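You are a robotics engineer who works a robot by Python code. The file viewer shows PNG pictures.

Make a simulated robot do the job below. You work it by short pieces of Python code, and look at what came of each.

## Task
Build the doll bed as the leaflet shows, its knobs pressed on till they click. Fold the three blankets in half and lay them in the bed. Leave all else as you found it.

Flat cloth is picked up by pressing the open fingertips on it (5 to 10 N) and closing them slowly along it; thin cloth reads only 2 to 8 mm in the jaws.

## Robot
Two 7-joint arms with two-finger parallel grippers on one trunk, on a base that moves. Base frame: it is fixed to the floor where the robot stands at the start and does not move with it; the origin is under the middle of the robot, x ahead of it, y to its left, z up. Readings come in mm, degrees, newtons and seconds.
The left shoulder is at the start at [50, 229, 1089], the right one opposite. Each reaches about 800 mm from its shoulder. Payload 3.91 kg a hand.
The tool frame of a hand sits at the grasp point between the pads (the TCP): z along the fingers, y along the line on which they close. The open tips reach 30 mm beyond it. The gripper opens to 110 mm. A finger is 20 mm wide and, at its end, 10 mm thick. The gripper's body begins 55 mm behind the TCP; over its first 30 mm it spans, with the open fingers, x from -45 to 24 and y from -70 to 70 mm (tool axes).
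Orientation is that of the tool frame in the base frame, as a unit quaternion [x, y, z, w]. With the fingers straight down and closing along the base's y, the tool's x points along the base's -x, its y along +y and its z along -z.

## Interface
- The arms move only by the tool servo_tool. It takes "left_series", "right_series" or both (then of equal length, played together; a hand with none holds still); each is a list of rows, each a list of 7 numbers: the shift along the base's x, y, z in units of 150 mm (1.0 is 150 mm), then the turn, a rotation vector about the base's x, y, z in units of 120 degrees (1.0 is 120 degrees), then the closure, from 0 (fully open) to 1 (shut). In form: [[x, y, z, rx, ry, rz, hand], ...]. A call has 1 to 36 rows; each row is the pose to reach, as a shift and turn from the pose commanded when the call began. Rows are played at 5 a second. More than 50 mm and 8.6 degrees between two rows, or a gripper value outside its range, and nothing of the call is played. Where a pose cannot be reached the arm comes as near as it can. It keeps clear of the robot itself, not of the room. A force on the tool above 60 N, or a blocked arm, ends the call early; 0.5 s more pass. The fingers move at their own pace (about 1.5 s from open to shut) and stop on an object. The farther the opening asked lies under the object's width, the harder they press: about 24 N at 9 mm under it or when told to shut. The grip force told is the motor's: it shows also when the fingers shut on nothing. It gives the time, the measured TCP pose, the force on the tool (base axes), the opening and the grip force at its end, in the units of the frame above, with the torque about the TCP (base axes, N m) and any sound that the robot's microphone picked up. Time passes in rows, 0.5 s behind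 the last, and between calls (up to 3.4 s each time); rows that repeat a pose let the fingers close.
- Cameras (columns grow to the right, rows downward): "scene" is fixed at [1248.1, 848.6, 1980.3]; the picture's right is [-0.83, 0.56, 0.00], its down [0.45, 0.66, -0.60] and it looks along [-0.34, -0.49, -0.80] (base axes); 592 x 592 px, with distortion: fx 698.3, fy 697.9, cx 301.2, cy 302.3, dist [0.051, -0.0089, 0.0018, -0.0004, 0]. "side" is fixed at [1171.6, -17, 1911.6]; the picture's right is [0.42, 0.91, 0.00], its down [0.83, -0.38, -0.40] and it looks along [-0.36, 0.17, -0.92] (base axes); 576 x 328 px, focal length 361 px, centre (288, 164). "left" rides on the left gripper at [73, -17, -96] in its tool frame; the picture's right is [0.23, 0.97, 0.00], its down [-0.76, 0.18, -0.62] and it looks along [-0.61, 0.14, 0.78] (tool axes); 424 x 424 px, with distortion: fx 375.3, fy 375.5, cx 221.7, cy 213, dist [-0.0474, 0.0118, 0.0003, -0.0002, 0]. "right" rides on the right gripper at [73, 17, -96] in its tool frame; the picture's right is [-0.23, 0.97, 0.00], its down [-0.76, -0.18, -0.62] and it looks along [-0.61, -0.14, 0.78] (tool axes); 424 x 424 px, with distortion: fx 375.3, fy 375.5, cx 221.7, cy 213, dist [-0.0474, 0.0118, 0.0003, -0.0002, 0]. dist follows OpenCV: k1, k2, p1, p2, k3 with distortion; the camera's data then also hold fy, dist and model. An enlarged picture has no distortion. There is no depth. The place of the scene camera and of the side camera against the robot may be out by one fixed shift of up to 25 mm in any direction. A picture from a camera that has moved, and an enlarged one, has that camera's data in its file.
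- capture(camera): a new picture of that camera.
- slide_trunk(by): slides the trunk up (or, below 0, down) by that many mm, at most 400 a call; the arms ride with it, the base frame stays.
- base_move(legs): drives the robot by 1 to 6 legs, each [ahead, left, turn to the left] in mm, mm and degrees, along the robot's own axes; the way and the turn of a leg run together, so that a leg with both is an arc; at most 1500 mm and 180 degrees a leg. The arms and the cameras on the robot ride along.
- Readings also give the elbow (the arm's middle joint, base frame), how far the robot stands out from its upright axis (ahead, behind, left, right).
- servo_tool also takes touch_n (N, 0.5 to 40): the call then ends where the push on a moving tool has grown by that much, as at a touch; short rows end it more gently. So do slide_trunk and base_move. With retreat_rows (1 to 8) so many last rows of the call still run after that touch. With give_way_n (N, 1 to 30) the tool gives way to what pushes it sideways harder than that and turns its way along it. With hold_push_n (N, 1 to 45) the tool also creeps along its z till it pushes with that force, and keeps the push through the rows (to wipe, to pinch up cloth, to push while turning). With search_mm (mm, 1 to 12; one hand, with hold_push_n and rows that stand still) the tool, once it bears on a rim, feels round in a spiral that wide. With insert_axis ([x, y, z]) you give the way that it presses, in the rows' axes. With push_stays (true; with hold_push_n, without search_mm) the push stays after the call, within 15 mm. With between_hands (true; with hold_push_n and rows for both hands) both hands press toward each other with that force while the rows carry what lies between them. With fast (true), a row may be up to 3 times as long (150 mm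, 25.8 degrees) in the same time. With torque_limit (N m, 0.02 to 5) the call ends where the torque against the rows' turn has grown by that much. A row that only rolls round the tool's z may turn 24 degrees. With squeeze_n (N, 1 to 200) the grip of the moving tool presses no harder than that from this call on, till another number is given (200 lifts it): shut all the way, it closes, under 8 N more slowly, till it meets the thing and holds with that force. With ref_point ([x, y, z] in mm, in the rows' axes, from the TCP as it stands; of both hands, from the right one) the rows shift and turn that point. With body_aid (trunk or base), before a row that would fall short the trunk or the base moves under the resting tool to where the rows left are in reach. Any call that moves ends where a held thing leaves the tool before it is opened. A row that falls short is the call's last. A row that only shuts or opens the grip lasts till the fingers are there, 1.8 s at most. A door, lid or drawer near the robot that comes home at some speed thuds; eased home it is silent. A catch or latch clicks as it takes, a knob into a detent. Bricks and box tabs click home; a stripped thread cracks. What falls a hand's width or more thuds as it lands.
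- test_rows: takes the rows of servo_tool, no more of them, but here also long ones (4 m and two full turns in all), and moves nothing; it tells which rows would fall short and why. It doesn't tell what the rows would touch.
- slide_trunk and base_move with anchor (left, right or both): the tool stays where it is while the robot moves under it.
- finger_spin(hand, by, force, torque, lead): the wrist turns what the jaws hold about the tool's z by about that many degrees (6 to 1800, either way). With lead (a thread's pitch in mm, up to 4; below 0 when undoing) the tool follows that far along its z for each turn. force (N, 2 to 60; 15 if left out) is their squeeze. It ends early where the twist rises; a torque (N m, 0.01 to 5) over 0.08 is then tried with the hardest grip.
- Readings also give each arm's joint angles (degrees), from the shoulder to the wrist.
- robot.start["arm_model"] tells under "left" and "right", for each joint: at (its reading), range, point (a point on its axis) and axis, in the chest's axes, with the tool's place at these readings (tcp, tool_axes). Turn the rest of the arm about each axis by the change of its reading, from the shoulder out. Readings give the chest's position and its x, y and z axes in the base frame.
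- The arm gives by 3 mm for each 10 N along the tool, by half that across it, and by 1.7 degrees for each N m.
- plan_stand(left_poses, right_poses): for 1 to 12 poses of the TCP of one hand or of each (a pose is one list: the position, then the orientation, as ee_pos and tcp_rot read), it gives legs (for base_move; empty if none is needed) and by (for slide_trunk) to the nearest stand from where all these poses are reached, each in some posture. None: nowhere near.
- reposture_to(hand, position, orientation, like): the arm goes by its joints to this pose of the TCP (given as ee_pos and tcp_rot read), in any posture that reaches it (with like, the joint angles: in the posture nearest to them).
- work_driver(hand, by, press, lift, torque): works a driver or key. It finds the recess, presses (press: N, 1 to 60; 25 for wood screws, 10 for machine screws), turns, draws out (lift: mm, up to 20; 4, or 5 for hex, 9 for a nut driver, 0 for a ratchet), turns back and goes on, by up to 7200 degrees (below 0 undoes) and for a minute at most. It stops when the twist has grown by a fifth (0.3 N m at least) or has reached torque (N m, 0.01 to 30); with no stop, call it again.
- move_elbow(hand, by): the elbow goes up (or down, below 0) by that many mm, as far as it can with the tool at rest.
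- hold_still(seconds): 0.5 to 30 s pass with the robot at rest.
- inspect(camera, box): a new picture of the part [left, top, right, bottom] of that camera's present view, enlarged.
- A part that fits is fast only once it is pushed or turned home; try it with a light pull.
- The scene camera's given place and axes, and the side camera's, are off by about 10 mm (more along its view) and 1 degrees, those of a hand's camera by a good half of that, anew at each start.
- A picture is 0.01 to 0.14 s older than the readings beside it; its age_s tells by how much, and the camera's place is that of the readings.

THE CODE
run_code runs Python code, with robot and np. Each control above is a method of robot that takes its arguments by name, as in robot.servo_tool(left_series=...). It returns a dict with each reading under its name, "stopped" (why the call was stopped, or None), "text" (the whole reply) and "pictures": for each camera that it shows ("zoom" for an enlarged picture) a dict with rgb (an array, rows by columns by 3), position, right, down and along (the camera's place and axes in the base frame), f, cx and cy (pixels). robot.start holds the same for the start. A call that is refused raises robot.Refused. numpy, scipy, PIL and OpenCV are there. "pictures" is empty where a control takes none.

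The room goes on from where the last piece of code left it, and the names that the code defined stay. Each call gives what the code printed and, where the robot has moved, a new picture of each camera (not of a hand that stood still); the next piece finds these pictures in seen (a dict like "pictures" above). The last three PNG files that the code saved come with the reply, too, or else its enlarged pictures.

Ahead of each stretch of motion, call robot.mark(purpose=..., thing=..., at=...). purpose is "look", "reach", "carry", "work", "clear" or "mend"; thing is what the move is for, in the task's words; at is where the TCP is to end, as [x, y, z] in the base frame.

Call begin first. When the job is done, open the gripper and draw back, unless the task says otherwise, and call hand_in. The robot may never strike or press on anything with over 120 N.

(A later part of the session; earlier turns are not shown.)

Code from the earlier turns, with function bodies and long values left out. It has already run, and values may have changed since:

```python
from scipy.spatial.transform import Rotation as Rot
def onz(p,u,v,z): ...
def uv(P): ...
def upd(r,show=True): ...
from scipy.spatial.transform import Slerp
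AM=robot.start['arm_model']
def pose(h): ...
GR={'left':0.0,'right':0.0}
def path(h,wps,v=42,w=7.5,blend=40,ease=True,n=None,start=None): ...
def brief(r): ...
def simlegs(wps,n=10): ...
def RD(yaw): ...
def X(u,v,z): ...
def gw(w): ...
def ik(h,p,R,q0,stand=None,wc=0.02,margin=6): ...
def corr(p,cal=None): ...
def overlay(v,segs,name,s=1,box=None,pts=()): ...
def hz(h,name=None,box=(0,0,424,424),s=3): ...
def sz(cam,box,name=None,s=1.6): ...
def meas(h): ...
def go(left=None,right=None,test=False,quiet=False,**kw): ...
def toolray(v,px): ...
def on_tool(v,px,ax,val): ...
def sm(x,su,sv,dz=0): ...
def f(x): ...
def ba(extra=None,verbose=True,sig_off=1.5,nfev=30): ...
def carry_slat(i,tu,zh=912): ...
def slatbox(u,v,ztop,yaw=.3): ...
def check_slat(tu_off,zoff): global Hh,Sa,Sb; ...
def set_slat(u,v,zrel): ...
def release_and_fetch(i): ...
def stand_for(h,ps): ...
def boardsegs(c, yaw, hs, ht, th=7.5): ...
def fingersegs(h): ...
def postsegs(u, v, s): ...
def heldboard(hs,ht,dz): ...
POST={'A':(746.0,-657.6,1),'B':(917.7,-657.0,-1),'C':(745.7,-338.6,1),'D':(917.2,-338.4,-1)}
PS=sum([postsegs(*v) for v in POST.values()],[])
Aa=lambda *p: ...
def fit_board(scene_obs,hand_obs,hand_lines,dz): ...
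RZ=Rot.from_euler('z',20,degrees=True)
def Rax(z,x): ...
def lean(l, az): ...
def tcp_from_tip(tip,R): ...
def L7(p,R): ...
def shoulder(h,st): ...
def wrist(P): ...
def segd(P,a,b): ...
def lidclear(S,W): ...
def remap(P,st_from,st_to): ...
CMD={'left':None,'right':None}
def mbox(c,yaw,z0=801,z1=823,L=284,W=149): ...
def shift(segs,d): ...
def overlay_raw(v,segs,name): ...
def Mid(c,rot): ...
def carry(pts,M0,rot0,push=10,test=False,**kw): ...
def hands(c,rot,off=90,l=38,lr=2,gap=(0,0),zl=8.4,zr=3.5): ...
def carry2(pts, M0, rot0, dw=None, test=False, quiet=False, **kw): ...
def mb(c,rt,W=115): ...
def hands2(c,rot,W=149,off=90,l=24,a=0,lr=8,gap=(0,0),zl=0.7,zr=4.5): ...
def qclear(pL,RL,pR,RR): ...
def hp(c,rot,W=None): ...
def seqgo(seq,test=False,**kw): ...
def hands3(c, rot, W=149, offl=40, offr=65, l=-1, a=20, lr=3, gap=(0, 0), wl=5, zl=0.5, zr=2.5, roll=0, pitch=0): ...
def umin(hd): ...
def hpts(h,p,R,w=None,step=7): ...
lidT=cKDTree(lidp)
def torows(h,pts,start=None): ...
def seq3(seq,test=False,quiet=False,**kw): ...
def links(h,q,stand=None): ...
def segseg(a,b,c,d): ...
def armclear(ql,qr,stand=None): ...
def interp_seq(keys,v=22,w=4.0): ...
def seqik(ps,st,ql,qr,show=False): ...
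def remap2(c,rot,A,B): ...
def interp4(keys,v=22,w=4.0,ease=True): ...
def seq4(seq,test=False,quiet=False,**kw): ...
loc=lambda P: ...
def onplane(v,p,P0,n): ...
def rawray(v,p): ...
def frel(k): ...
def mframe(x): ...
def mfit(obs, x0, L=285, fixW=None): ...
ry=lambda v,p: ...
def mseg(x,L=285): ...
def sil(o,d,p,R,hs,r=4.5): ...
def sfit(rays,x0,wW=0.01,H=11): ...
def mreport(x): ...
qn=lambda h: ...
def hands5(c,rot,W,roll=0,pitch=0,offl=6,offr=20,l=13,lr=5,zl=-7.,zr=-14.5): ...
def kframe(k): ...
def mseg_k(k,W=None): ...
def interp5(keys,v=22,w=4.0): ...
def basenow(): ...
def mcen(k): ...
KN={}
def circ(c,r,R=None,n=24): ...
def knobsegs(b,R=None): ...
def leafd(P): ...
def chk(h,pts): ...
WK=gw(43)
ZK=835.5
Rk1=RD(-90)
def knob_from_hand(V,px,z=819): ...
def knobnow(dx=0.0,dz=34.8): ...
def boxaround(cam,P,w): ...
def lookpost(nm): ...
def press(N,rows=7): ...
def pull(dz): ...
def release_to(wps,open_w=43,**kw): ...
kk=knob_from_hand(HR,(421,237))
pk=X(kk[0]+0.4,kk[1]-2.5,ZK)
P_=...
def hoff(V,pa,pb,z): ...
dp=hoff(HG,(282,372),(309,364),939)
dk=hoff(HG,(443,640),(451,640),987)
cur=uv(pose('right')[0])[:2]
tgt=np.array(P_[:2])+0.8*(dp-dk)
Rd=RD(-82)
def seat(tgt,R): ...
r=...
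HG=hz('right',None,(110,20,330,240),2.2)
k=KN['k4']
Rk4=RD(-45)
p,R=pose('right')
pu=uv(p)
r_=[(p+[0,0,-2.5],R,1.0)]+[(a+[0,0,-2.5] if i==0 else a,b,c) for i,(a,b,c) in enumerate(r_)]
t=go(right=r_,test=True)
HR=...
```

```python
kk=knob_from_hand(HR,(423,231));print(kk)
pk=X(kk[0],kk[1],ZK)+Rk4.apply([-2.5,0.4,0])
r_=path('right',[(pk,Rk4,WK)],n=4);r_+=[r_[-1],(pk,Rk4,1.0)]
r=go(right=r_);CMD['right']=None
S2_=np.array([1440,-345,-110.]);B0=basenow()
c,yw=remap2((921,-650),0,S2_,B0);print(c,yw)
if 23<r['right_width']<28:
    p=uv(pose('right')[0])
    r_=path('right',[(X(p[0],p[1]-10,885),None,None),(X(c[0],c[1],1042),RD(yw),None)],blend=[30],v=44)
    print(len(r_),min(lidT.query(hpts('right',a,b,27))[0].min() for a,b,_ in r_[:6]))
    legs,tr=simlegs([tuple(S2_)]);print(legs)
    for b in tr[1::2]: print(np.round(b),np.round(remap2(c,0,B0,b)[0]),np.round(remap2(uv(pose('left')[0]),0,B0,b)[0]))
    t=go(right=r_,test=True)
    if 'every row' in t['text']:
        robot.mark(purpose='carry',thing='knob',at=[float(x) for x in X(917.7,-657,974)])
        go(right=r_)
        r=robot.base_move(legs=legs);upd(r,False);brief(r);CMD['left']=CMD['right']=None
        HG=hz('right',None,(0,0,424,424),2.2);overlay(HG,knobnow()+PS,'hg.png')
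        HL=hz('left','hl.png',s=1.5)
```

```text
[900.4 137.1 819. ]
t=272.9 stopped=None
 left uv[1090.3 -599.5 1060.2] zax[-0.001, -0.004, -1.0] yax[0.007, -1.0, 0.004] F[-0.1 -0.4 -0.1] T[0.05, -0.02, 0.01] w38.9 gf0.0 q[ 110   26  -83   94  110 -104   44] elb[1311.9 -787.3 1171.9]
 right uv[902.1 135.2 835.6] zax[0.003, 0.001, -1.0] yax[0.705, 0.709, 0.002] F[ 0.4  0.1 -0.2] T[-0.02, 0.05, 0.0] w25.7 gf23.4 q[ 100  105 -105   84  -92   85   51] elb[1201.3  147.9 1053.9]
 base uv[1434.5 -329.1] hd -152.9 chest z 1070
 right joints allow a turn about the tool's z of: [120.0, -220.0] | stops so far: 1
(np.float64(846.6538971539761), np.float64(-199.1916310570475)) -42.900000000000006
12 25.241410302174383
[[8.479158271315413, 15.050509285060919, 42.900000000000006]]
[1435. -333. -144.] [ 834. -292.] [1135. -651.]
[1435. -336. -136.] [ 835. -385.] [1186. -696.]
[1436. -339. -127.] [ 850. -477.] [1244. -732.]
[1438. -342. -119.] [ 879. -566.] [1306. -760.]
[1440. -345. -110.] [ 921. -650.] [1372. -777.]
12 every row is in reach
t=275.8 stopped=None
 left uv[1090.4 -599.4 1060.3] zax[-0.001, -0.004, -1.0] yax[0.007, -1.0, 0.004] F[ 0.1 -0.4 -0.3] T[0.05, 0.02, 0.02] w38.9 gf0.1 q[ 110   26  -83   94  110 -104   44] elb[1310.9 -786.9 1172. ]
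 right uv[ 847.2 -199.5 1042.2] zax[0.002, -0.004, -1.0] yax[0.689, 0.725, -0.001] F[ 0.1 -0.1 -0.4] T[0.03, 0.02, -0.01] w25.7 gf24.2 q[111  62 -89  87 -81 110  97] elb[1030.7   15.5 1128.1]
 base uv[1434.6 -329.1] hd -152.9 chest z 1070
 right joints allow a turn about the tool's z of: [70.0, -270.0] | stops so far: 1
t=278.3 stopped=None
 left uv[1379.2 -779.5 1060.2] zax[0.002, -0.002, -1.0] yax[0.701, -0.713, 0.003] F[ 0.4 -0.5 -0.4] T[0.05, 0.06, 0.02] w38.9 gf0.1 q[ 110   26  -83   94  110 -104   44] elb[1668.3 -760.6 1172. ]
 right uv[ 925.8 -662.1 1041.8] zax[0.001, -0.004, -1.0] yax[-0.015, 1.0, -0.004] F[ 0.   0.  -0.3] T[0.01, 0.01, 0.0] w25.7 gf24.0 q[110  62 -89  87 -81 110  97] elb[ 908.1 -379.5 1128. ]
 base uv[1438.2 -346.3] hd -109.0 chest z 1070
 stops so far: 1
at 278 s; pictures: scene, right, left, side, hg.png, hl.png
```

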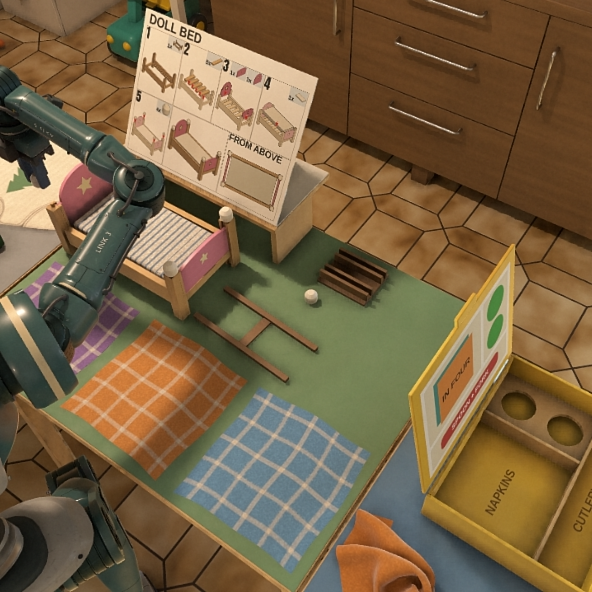

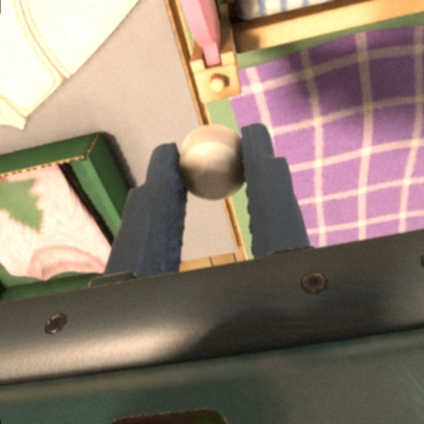

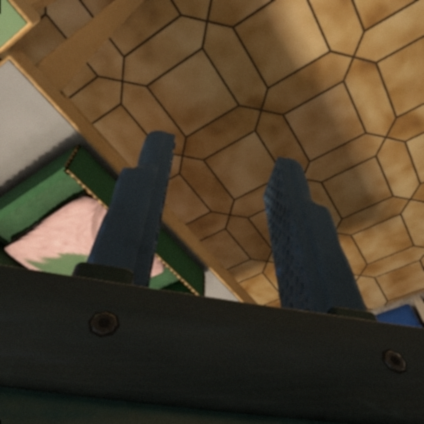

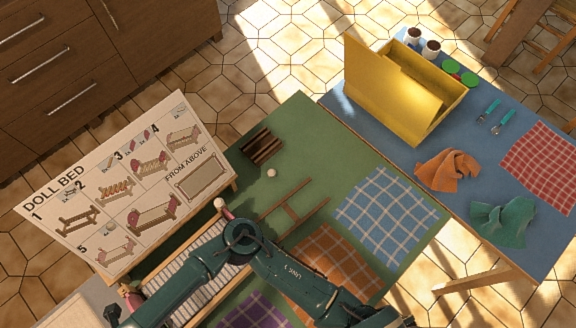

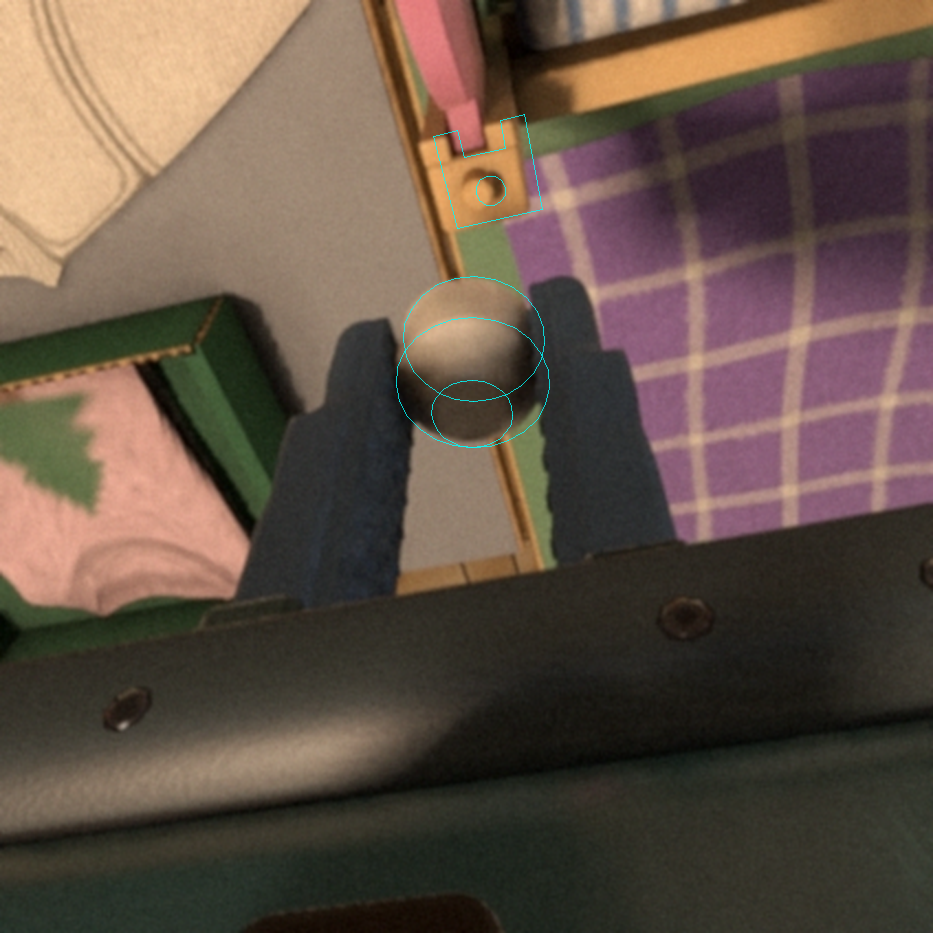

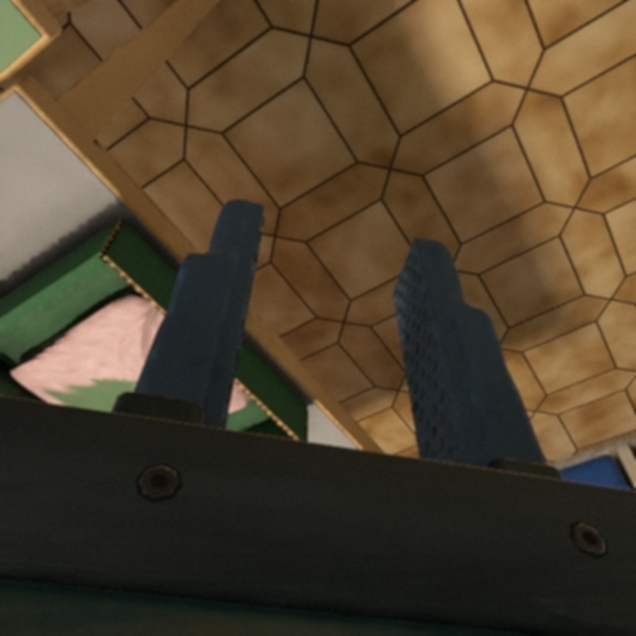

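```python
import inspect as _i
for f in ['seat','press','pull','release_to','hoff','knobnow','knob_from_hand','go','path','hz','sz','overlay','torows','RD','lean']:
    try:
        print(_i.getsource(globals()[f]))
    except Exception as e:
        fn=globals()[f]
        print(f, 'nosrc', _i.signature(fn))
print(POST)
print(brief() if True else '')
```

```text
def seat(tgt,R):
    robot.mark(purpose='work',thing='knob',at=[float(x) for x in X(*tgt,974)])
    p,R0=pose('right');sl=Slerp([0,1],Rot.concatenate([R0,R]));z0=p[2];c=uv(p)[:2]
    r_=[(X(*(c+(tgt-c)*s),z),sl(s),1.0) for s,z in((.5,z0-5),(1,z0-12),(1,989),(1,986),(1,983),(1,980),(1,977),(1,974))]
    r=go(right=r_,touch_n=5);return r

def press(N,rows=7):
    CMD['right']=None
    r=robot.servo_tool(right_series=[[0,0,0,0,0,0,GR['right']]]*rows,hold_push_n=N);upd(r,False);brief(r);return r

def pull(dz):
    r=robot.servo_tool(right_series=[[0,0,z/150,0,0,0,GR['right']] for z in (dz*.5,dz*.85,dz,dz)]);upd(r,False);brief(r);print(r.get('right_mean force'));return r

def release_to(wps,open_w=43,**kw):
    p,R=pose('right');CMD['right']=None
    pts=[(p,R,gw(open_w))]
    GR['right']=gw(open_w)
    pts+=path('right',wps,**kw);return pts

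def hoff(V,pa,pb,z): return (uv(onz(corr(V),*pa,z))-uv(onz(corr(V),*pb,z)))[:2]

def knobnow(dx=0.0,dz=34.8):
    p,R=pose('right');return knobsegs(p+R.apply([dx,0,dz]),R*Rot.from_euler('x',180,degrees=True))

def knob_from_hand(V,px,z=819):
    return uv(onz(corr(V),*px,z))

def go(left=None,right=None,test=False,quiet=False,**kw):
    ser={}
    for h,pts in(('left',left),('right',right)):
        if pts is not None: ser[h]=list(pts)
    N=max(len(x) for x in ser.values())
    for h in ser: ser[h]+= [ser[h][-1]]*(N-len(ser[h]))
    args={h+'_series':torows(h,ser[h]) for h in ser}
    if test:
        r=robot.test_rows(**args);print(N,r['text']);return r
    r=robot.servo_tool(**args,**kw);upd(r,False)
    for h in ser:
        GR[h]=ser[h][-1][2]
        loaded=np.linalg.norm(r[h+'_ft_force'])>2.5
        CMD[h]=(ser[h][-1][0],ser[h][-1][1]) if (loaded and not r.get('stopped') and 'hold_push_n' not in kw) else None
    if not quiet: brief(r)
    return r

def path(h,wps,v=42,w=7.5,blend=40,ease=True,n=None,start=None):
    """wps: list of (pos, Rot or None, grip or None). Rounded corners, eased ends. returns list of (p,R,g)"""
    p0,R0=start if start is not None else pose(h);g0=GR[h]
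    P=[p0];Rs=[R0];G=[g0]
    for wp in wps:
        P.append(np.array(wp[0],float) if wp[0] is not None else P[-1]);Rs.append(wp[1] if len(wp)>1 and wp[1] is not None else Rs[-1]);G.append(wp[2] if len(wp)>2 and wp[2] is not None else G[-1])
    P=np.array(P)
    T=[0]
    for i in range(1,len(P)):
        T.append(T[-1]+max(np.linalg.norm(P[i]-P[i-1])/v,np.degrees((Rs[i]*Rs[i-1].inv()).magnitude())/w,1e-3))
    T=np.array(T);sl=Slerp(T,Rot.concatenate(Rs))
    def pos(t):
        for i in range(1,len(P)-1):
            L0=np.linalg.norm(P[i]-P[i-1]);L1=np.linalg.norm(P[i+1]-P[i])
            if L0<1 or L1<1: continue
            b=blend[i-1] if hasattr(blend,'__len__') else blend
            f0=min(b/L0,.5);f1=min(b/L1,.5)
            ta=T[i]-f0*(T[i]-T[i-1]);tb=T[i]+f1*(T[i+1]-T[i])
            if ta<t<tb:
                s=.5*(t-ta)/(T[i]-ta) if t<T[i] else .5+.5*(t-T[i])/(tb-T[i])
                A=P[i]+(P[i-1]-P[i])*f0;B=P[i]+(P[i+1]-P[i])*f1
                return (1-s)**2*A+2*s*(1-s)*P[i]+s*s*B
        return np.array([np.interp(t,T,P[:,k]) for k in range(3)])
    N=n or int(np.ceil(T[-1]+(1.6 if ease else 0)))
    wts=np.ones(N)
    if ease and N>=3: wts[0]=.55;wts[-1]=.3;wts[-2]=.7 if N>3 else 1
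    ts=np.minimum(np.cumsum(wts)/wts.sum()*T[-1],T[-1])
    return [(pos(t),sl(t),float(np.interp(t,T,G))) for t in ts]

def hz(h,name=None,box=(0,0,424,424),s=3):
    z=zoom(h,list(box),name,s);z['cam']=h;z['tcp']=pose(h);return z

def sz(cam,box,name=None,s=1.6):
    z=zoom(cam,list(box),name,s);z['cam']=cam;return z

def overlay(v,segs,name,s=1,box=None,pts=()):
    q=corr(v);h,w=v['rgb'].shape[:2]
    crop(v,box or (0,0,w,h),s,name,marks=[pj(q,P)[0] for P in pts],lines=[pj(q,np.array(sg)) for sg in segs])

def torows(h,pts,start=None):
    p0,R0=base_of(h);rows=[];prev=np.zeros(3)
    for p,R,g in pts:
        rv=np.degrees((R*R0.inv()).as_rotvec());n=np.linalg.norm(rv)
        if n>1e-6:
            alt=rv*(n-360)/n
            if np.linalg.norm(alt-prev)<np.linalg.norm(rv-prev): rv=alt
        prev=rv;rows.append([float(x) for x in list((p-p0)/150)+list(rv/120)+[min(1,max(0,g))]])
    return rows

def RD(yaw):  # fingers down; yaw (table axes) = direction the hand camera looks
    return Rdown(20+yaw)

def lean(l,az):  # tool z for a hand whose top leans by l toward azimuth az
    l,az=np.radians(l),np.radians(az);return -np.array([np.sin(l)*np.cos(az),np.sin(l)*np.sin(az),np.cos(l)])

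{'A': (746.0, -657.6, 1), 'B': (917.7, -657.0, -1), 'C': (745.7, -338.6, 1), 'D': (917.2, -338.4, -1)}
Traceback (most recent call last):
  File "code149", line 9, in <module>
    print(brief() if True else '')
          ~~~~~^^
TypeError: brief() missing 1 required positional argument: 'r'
at 278 s; pictures: none, as the robot has not moved
```

```python
HG=hz('right',None,(110,20,330,240),3.5)
overlay(HG,knobnow()+PS,'a.png')
print(HG['rgb'].shape)
HG0=hz('right','b.png',(110,20,330,240),3.5)
print(uv(pose('right')[0]))
```

```text
(1484, 1484, 3)
[ 925.8 -662.1 1041.8]
at 278 s; pictures: a.png, b.png
```

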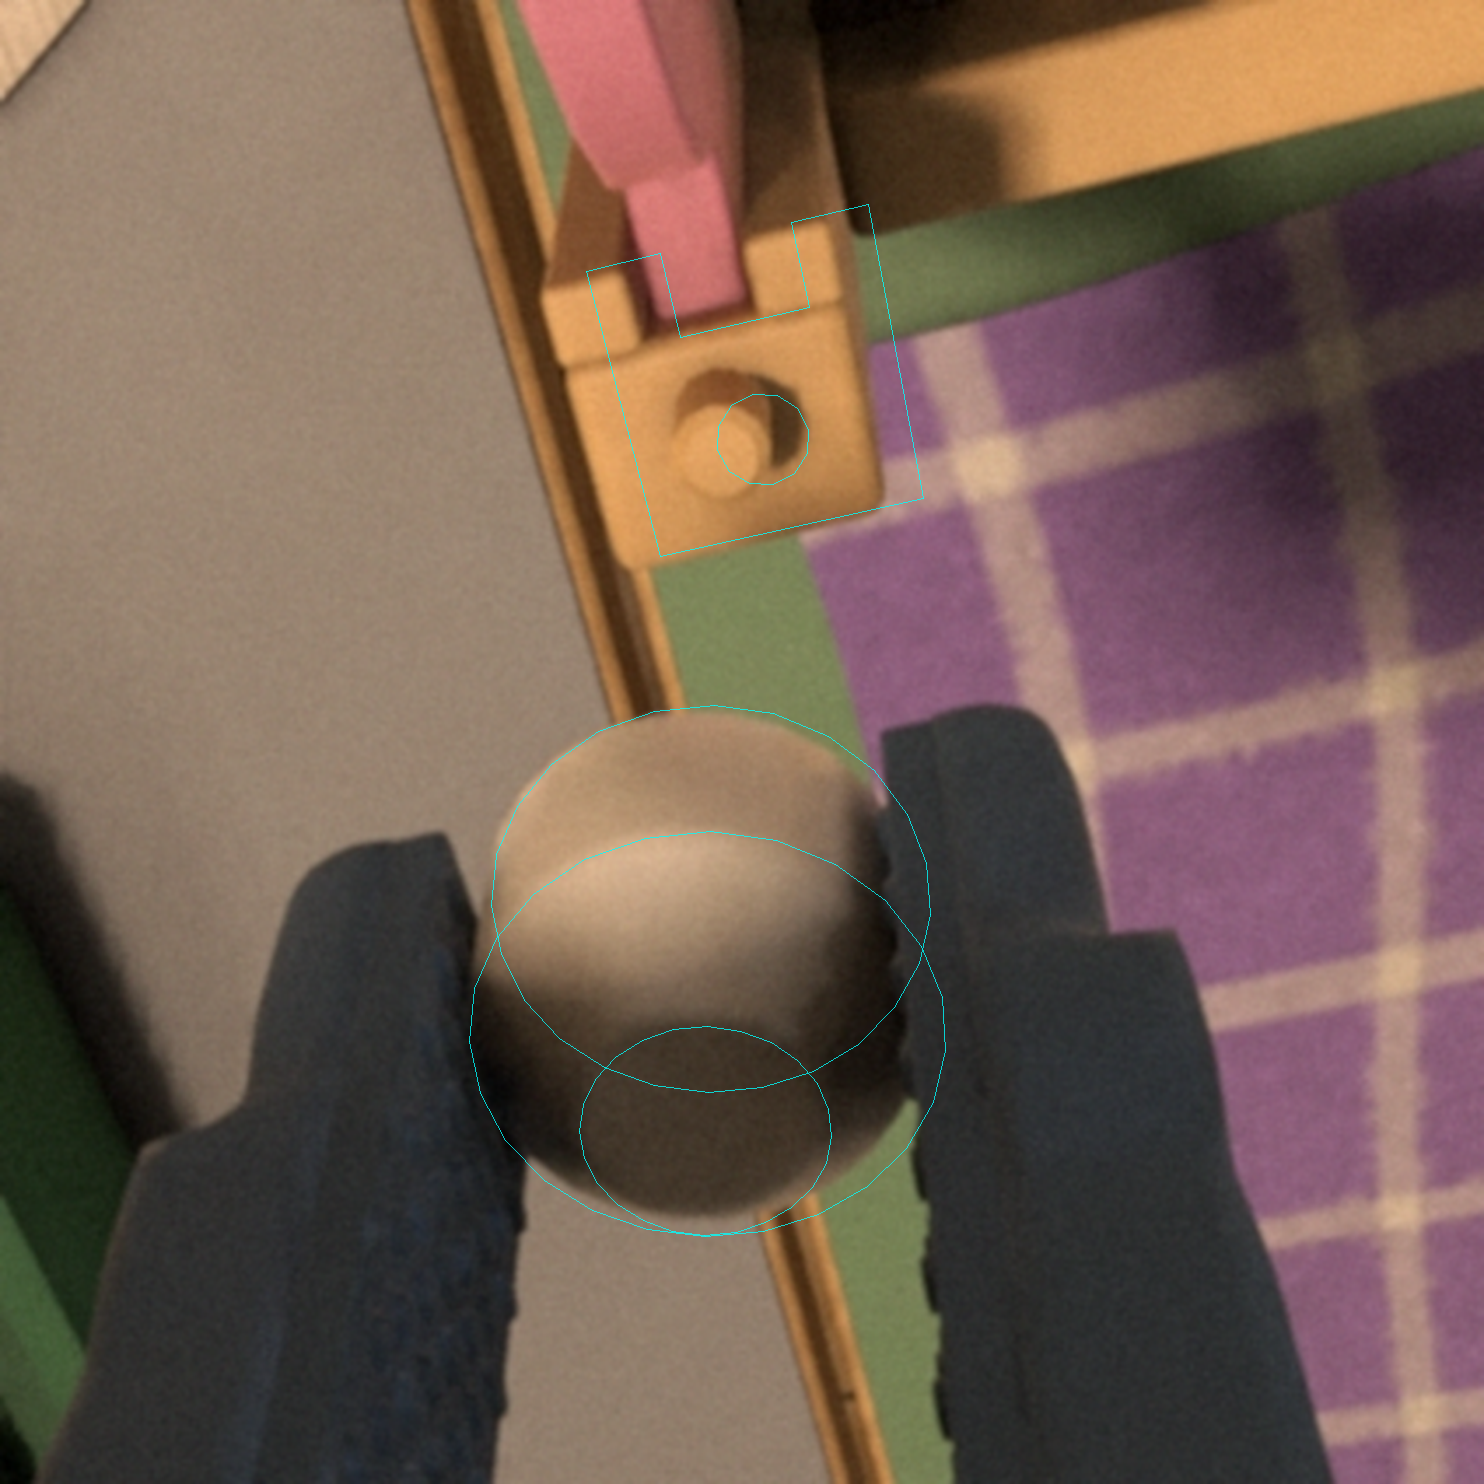

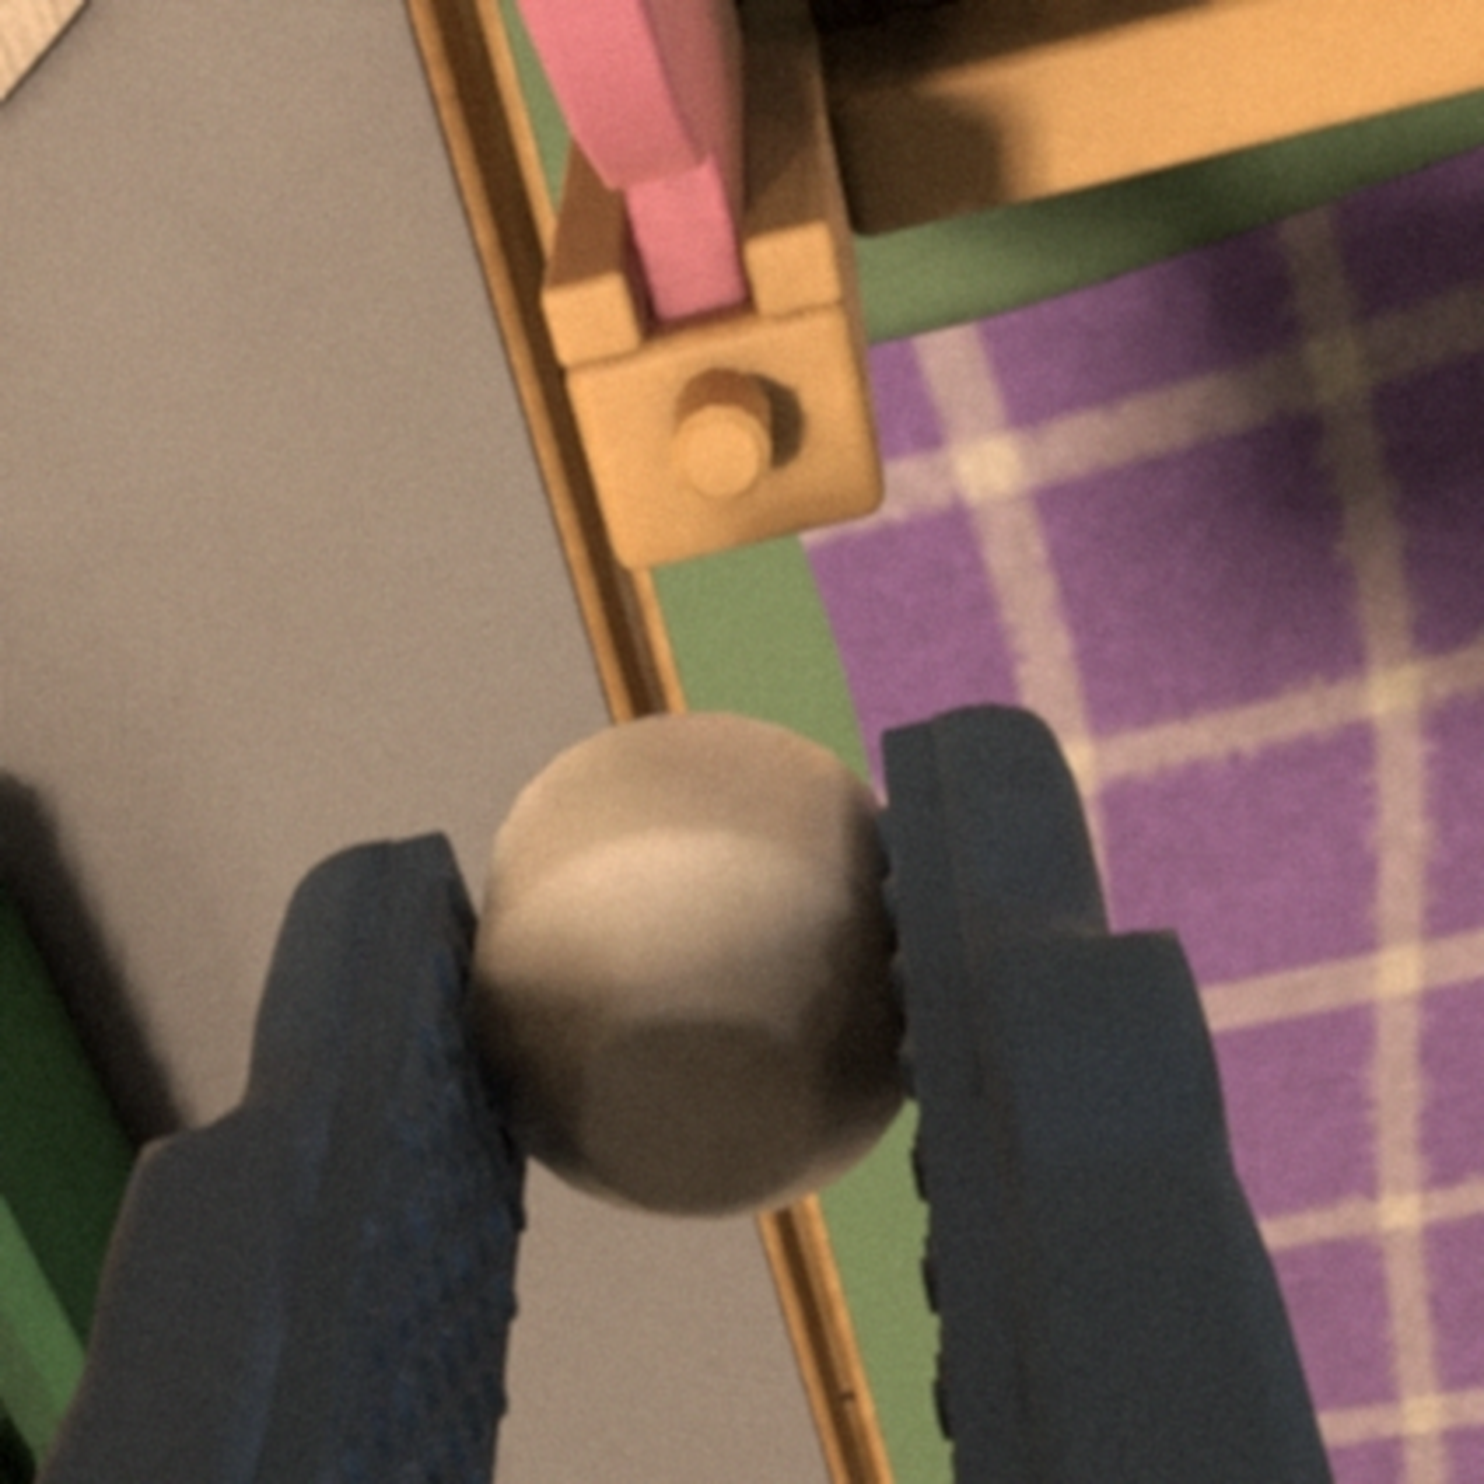

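```python
dp=hoff(HG,(720,452),(763,439),948.4);dk=hoff(HG,(703,905),(710,905),1007)
print(dp,dk)
tgt=np.array(POST['B'][:2])+0.9*(dp-dk);print(tgt)
R=RD(0)
robot.mark(purpose='carry',thing='knob',at=[float(x) for x in X(*tgt,1000)])
pts=path('right',[(X(*tgt,1012),R,1.0),(X(*tgt,1000),R,1.0)],v=22,blend=8)
r=go(right=pts)
HG=hz('right',None,(110,20,330,240),2.2);overlay(HG,knobnow()+PS,'a.png')
```

```text
[ 0.3 -3.6] [-0.1 -0.4]
[ 918.  -659.8]
t=279.5 stopped=None
 left uv[1379.7 -779.6 1060.3] zax[0.002, -0.002, -1.0] yax[0.701, -0.713, 0.003] F[ 0.4 -0.3 -0.1] T[0.02, 0.06, 0.01] w38.9 gf0.1 q[ 110   26  -83   94  110 -104   44] elb[1669.  -759.4 1171.9]
 right uv[ 918.4 -659.7  999.6] zax[-0.0, -0.002, -1.0] yax[-0.003, 1.0, -0.002] F[ 0.6  0.1 -0.2] T[-0.03, 0.07, 0.0] w25.7 gf24.2 q[106  65 -90  90 -83 104  97] elb[ 903.  -369.2 1111.9]
 base uv[1438.3 -346.3] hd -109.0 chest z 1070
 right joints allow a turn about the tool's z of: [70.0, -270.0] | stops so far: 1
at 279 s; pictures: scene, right, side, a.png
```

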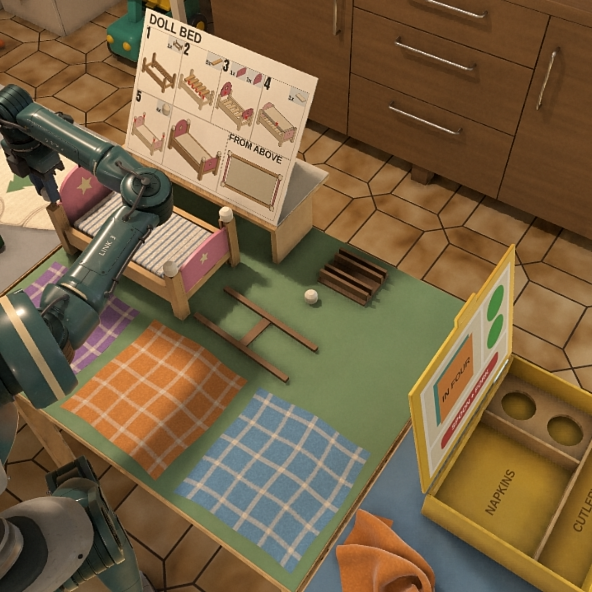

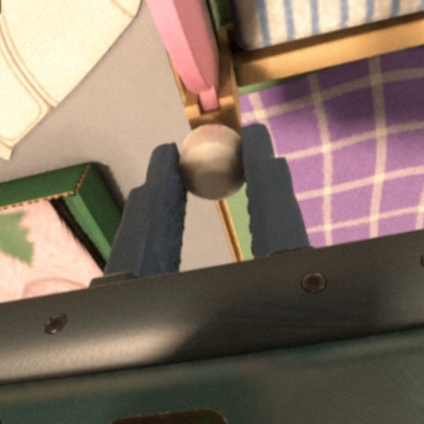

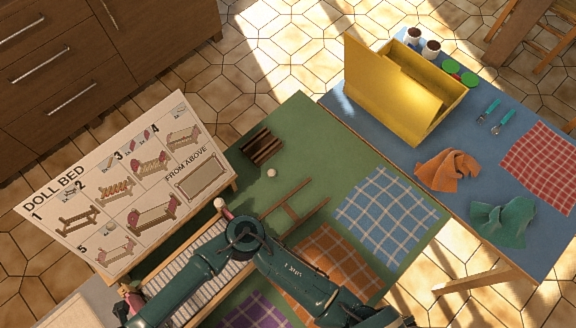

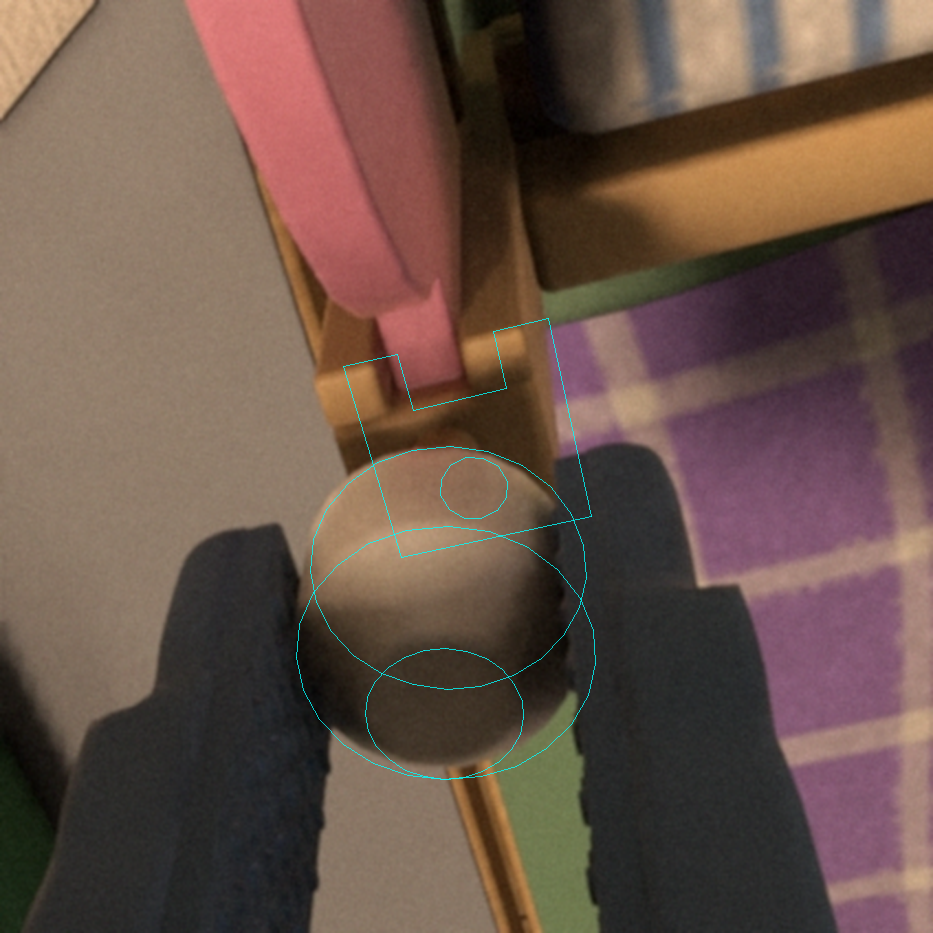

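```python
dp=hoff(HG,(315,377),(344,366),939);dk=hoff(HG,(444,568),(448,568),965)
print(dp,dk)
tgt=np.array(POST['B'][:2])+0.9*(dp-dk);print(tgt)
def seat(tgt,R):
    robot.mark(purpose='work',thing='knob',at=[float(x) for x in X(*tgt,974)])
    p,R0=pose('right');sl=Slerp([0,1],Rot.concatenate([R0,R]));z0=p[2];c=uv(p)[:2]
    zs=[z for z in (1000,995,990,986,983,980,977,974) if z<z0-2]
    r_=[(X(*(c+(tgt-c)*min(1,(i+1)/2)),z),sl(min(1,(i+1)/2)),1.0) for i,z in enumerate(zs)]
    r=go(right=r_,touch_n=5);return r
r=seat(tgt,RD(0))
```

```text
[ 0.5 -3.5] [-0.1 -0.4]
[ 918.2 -659.8]
t=281.7 stopped=stopped in row 7 (right hand): the force on the tool changed by as much as was asked; the commanded pose now lies on the row's line, as far along as the tool got
 left uv[1379.8 -779.6 1060.1] zax[0.002, -0.002, -1.0] yax[0.701, -0.713, 0.003] F[ 0.2 -0.5 -0.1] T[0.07, 0.04, 0.01] w38.9 gf0.2 q[ 110   26  -83   94  110 -104   44] elb[1669.  -759.4 1171.9]
 right uv[ 919.  -659.7  977.7] zax[-0.0, -0.002, -1.0] yax[-0.005, 1.0, -0.002] F[0.3 0.5 0.5] T[-0.03, 0.0, 0.01] w25.7 gf24.0 q[104  66 -90  91 -84 102  97] elb[ 902.1 -366.7 1103.9]
 base uv[1438.3 -346.3] hd -109.0 chest z 1070
 right joints allow a turn about the tool's z of: [70.0, -270.0] | stops so far: 1 | stopped in row 7 (right hand): the force on the tool changed by as much as was asked; the commanded pose now lies on the row's line, as far along as the tool got
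at 282 s; pictures: scene, right, side
```

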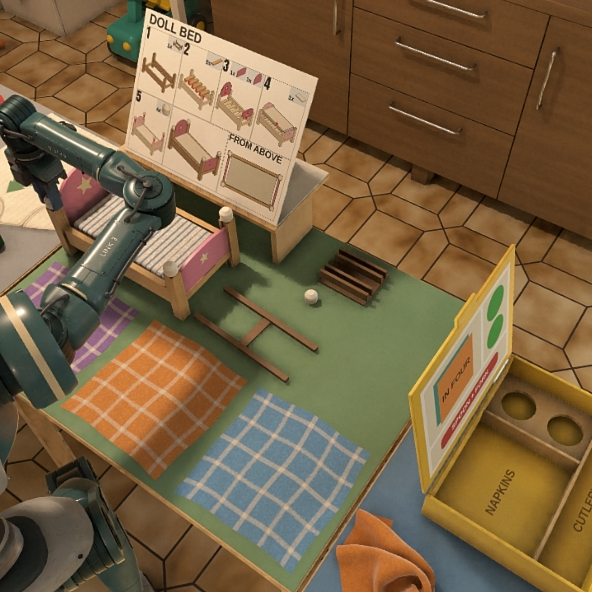

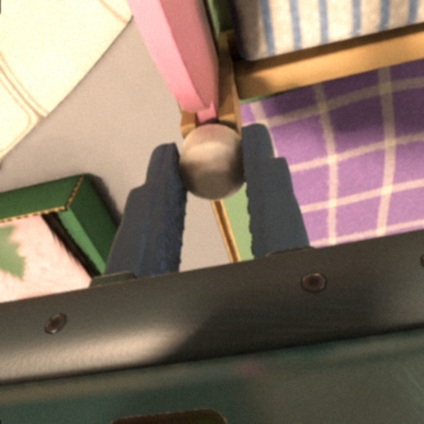

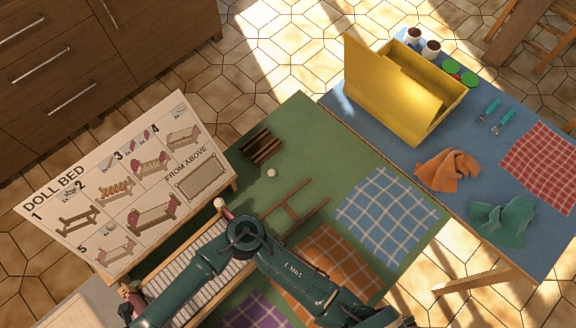

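```python
r=press(26)
```

```text
t=283.3 stopped=None
 left uv[1381.  -779.  1060.7] zax[0.001, -0.004, -1.0] yax[0.701, -0.713, 0.003] F[ 0.3 -0.2 -0.2] T[0.02, 0.04, 0.01] w38.9 gf0.0 q[ 110   26  -83   94  110 -104   44] elb[1668.5 -760.5 1172.2]
 right uv[ 918.9 -659.6  966.6] zax[-0.003, -0.004, -1.0] yax[0.007, 1.0, -0.004] F[-1.4  2.1 20.1] T[0.05, 0.05, 0.03] w25.7 gf24.3 q[102  66 -91  92 -85 100  98] elb[ 901.6 -365.2 1099.7]
 base uv[1438.3 -346.3] hd -109.0 chest z 1070
 right joints allow a turn about the tool's z of: [70.0, -270.0] | heard: snap | stops so far: 1
at 283 s; pictures: scene, right, side
```

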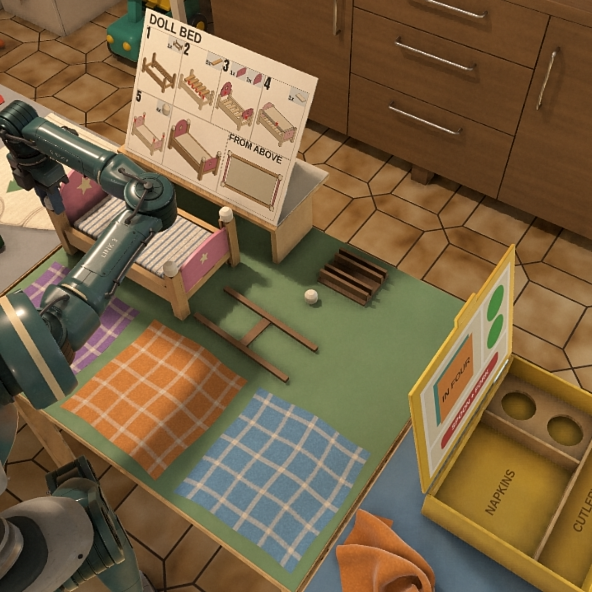

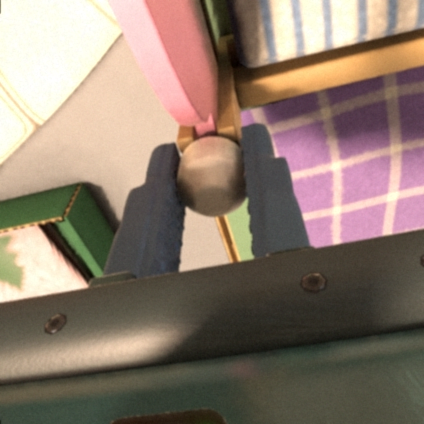

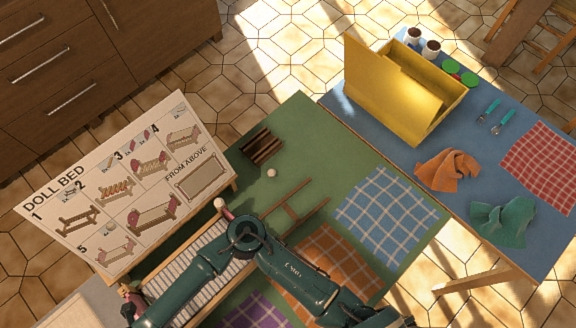

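```python
r=pull(13.5)
```

```text
t=284.2 stopped=None
 left uv[1379.6 -780.  1060.3] zax[0.002, -0.002, -1.0] yax[0.701, -0.713, 0.003] F[ 0.3 -0.2 -0.1] T[0.03, 0.04, 0.01] w38.9 gf0.1 q[ 110   26  -83   94  110 -104   44] elb[1668.8 -759.8 1172.1]
 right uv[ 917.9 -659.6  967.1] zax[0.0, 0.002, -1.0] yax[0.007, 1.0, 0.002] F[ 0.2 -0.2 -5.8] T[-0.18, -0.05, -0.01] w25.7 gf24.3 q[102  66 -90  92 -85 101  98] elb[ 901.6 -365.2 1099.7]
 base uv[1438.3 -346.3] hd -109.0 chest z 1070
 right joints allow a turn about the tool's z of: [70.0, -270.0] | stops so far: 1
None
at 284 s; pictures: scene, side
```

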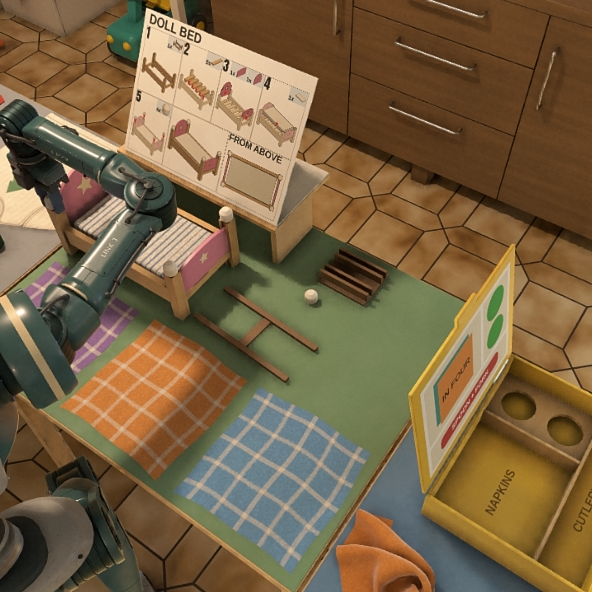

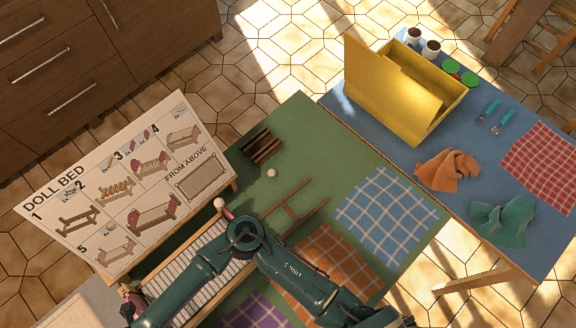

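```python
p,R=pose('right')
Rk=RD(-10)
k2=np.array([731.7,-138.9])
GRs=GR['right']
CMD['right']=(p+np.array([0,0,3.2]),R)
GR['right']=gw(43)
pts=[(p,R,1.0),(p,R,gw(43))]+path('right',[(p+[0,0,68],RD(0),gw(43)),(X(880,-330,1030),RD(-5),gw(43)),(X(*(k2+[12,-12]),950),Rk,gw(43)),(X(*(k2+[4,0]),883),Rk,gw(43))],blend=[30,80,40])
GR['right']=GRs
print(len(pts),chk('right',pts))
r=go(right=pts,test=True)
for q in pts: print(uv(q[0]))
```

```text
21 39
21 right hand would fall short: row 8, 9, 10, 11, 12, 13, 14, 15, 16, 17, 18, 19, 20, 21 (row 8: joint 6 at its end (1 is at the shoulder); short by 6.0 mm and 0.0 degrees; another posture of the arm reaches the last pose; with body_aid the robot looks for a place from which the rows are in reach)
[ 917.9 -659.6  967.1]
[ 917.9 -659.6  967.1]
[ 917.9 -659.6  989.3]
[ 917.4 -654.7 1024.5]
[ 914.  -625.1 1034.6]
[ 909.4 -585.1 1033.9]
[ 904.8 -545.  1033.3]
[ 900.1 -505.  1032.7]
[ 895.5 -465.  1032.1]
[ 890.9 -425.  1031.5]
[ 885.5 -385.4 1030.2]
[ 875.7 -348.1 1026. ]
[ 861.3 -313.3 1018.5]
[ 842.3 -281.  1007.8]
[ 819.6 -250.6  994.5]
[ 796.6 -220.4  981. ]
[ 773.6 -190.2  967.5]
[ 752.9 -162.9  951.6]
[ 740.5 -146.1  922.2]
[ 737.1 -141.   894.8]
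[ 735.7 -138.9  883. ]
at 284 s; pictures: scene, side
```

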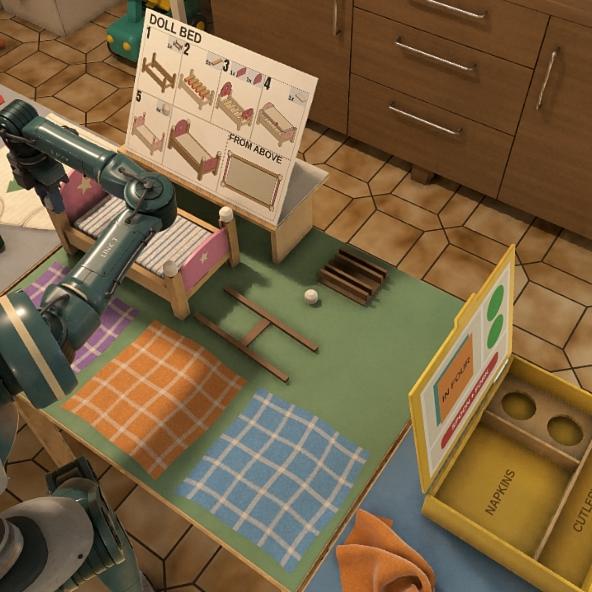

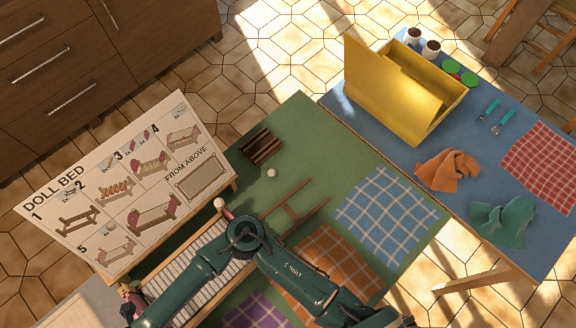

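```python
def Rl(yaw,l,az):  # RD(yaw) with the top leaning by l toward table azimuth az
    a=np.radians(az+20);ax=np.array([-np.sin(a),np.cos(a),0])
    return Rot.from_rotvec(ax*np.radians(l))*RD(yaw)
print(uv(Rl(0,15,0).apply([0,0,100])))
GR['right']=gw(43)
pts=[(p,R,1.0),(p,R,gw(43))]+path('right',[(p+[0,0,58],RD(0),gw(43)),(X(885,-560,1020),Rl(0,6,0),gw(43)),(X(835,-330,1005),Rl(-5,12,0),gw(43)),(X(*(k2+[12,-12]),945),Rl(-10,3,0),gw(43)),(X(*(k2+[4,0]),883),Rk,gw(43))],blend=[20,60,80,40])
GR['right']=GRs
print(len(pts),chk('right',pts))
r=go(right=pts,test=True)
def knobclear(h,pts,names='BCD'):
    m=999
    for p_,R_,g in pts:
        U=RZ.inv().apply(hpts(h,p_,R_,110*(1-g),step=8))
        for n in names:
            d=np.hypot(np.maximum(0,np.hypot(U[:,0]-POST[n][0],U[:,1]-POST[n][1])-14),np.maximum(0,U[:,2]-966));m=min(m,d.min())
    return round(float(m),1)
print([knobclear('right',[q]) for q in pts])
```

```text
[-25.9   0.  -96.6]
20 39
20 every row is in reach
[0.0, 4.9, 4.9, 26.1, 26.5, 45.1, 81.7, 120.0, 89.3, 63.0, 53.4, 61.5, 42.3, 41.9, 58.1, 76.7, 93.4, 105.3, 110.3, 112.6]
at 284 s; pictures: scene, side
```

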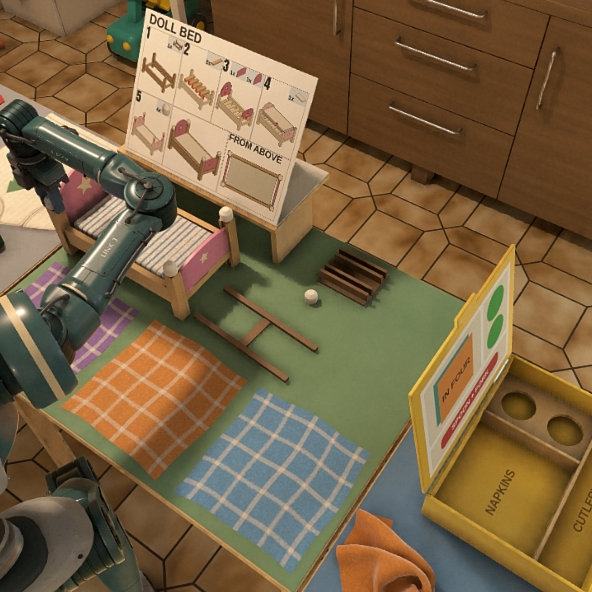

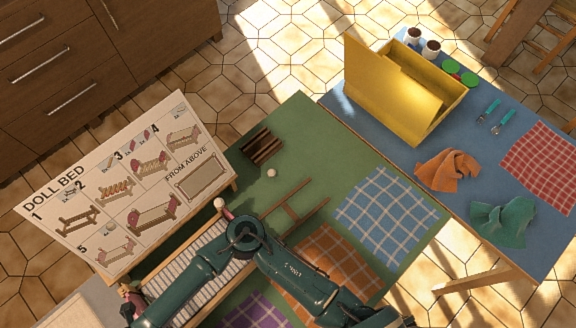

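```python
robot.mark(purpose='clear',thing='knob',at=[float(x) for x in p])
r=go(right=pts[:2],quiet=True);CMD['right']=None
robot.mark(purpose='reach',thing='knob',at=[float(x) for x in X(*k2,835.5)])
r=go(right=pts[2:])
HR=hz('right',None,(0,0,424,424),2)
overlay(HR,knobsegs(X(*k2,802))+fingersegs('right'),'a.png')
```

```text
t=288.9 stopped=None
 left uv[1379.8 -779.8 1060.1] zax[0.002, -0.002, -1.0] yax[0.701, -0.713, 0.003] F[ 0.   0.1 -0.2] T[0.0, -0.01, 0.01] w38.9 gf0.1 q[ 110   26  -83   94  110 -104   44] elb[1669.5 -760.8 1172. ]
 right uv[ 735.6 -138.4  882.4] zax[0.001, 0.004, -1.0] yax[0.178, 0.984, 0.004] F[0.  0.4 0.1] T[-0.04, -0.01, -0.01] w42.7 gf0.0 q[ 86 130 -90  76 -87  88  28] elb[1027.9  -67.8 1082.1]
 base uv[1438.3 -346.3] hd -109.0 chest z 1071
 right joints allow a turn about the tool's z of: [140.0, -200.0] | stops so far: 1
at 289 s; pictures: scene, right, side, a.png
```

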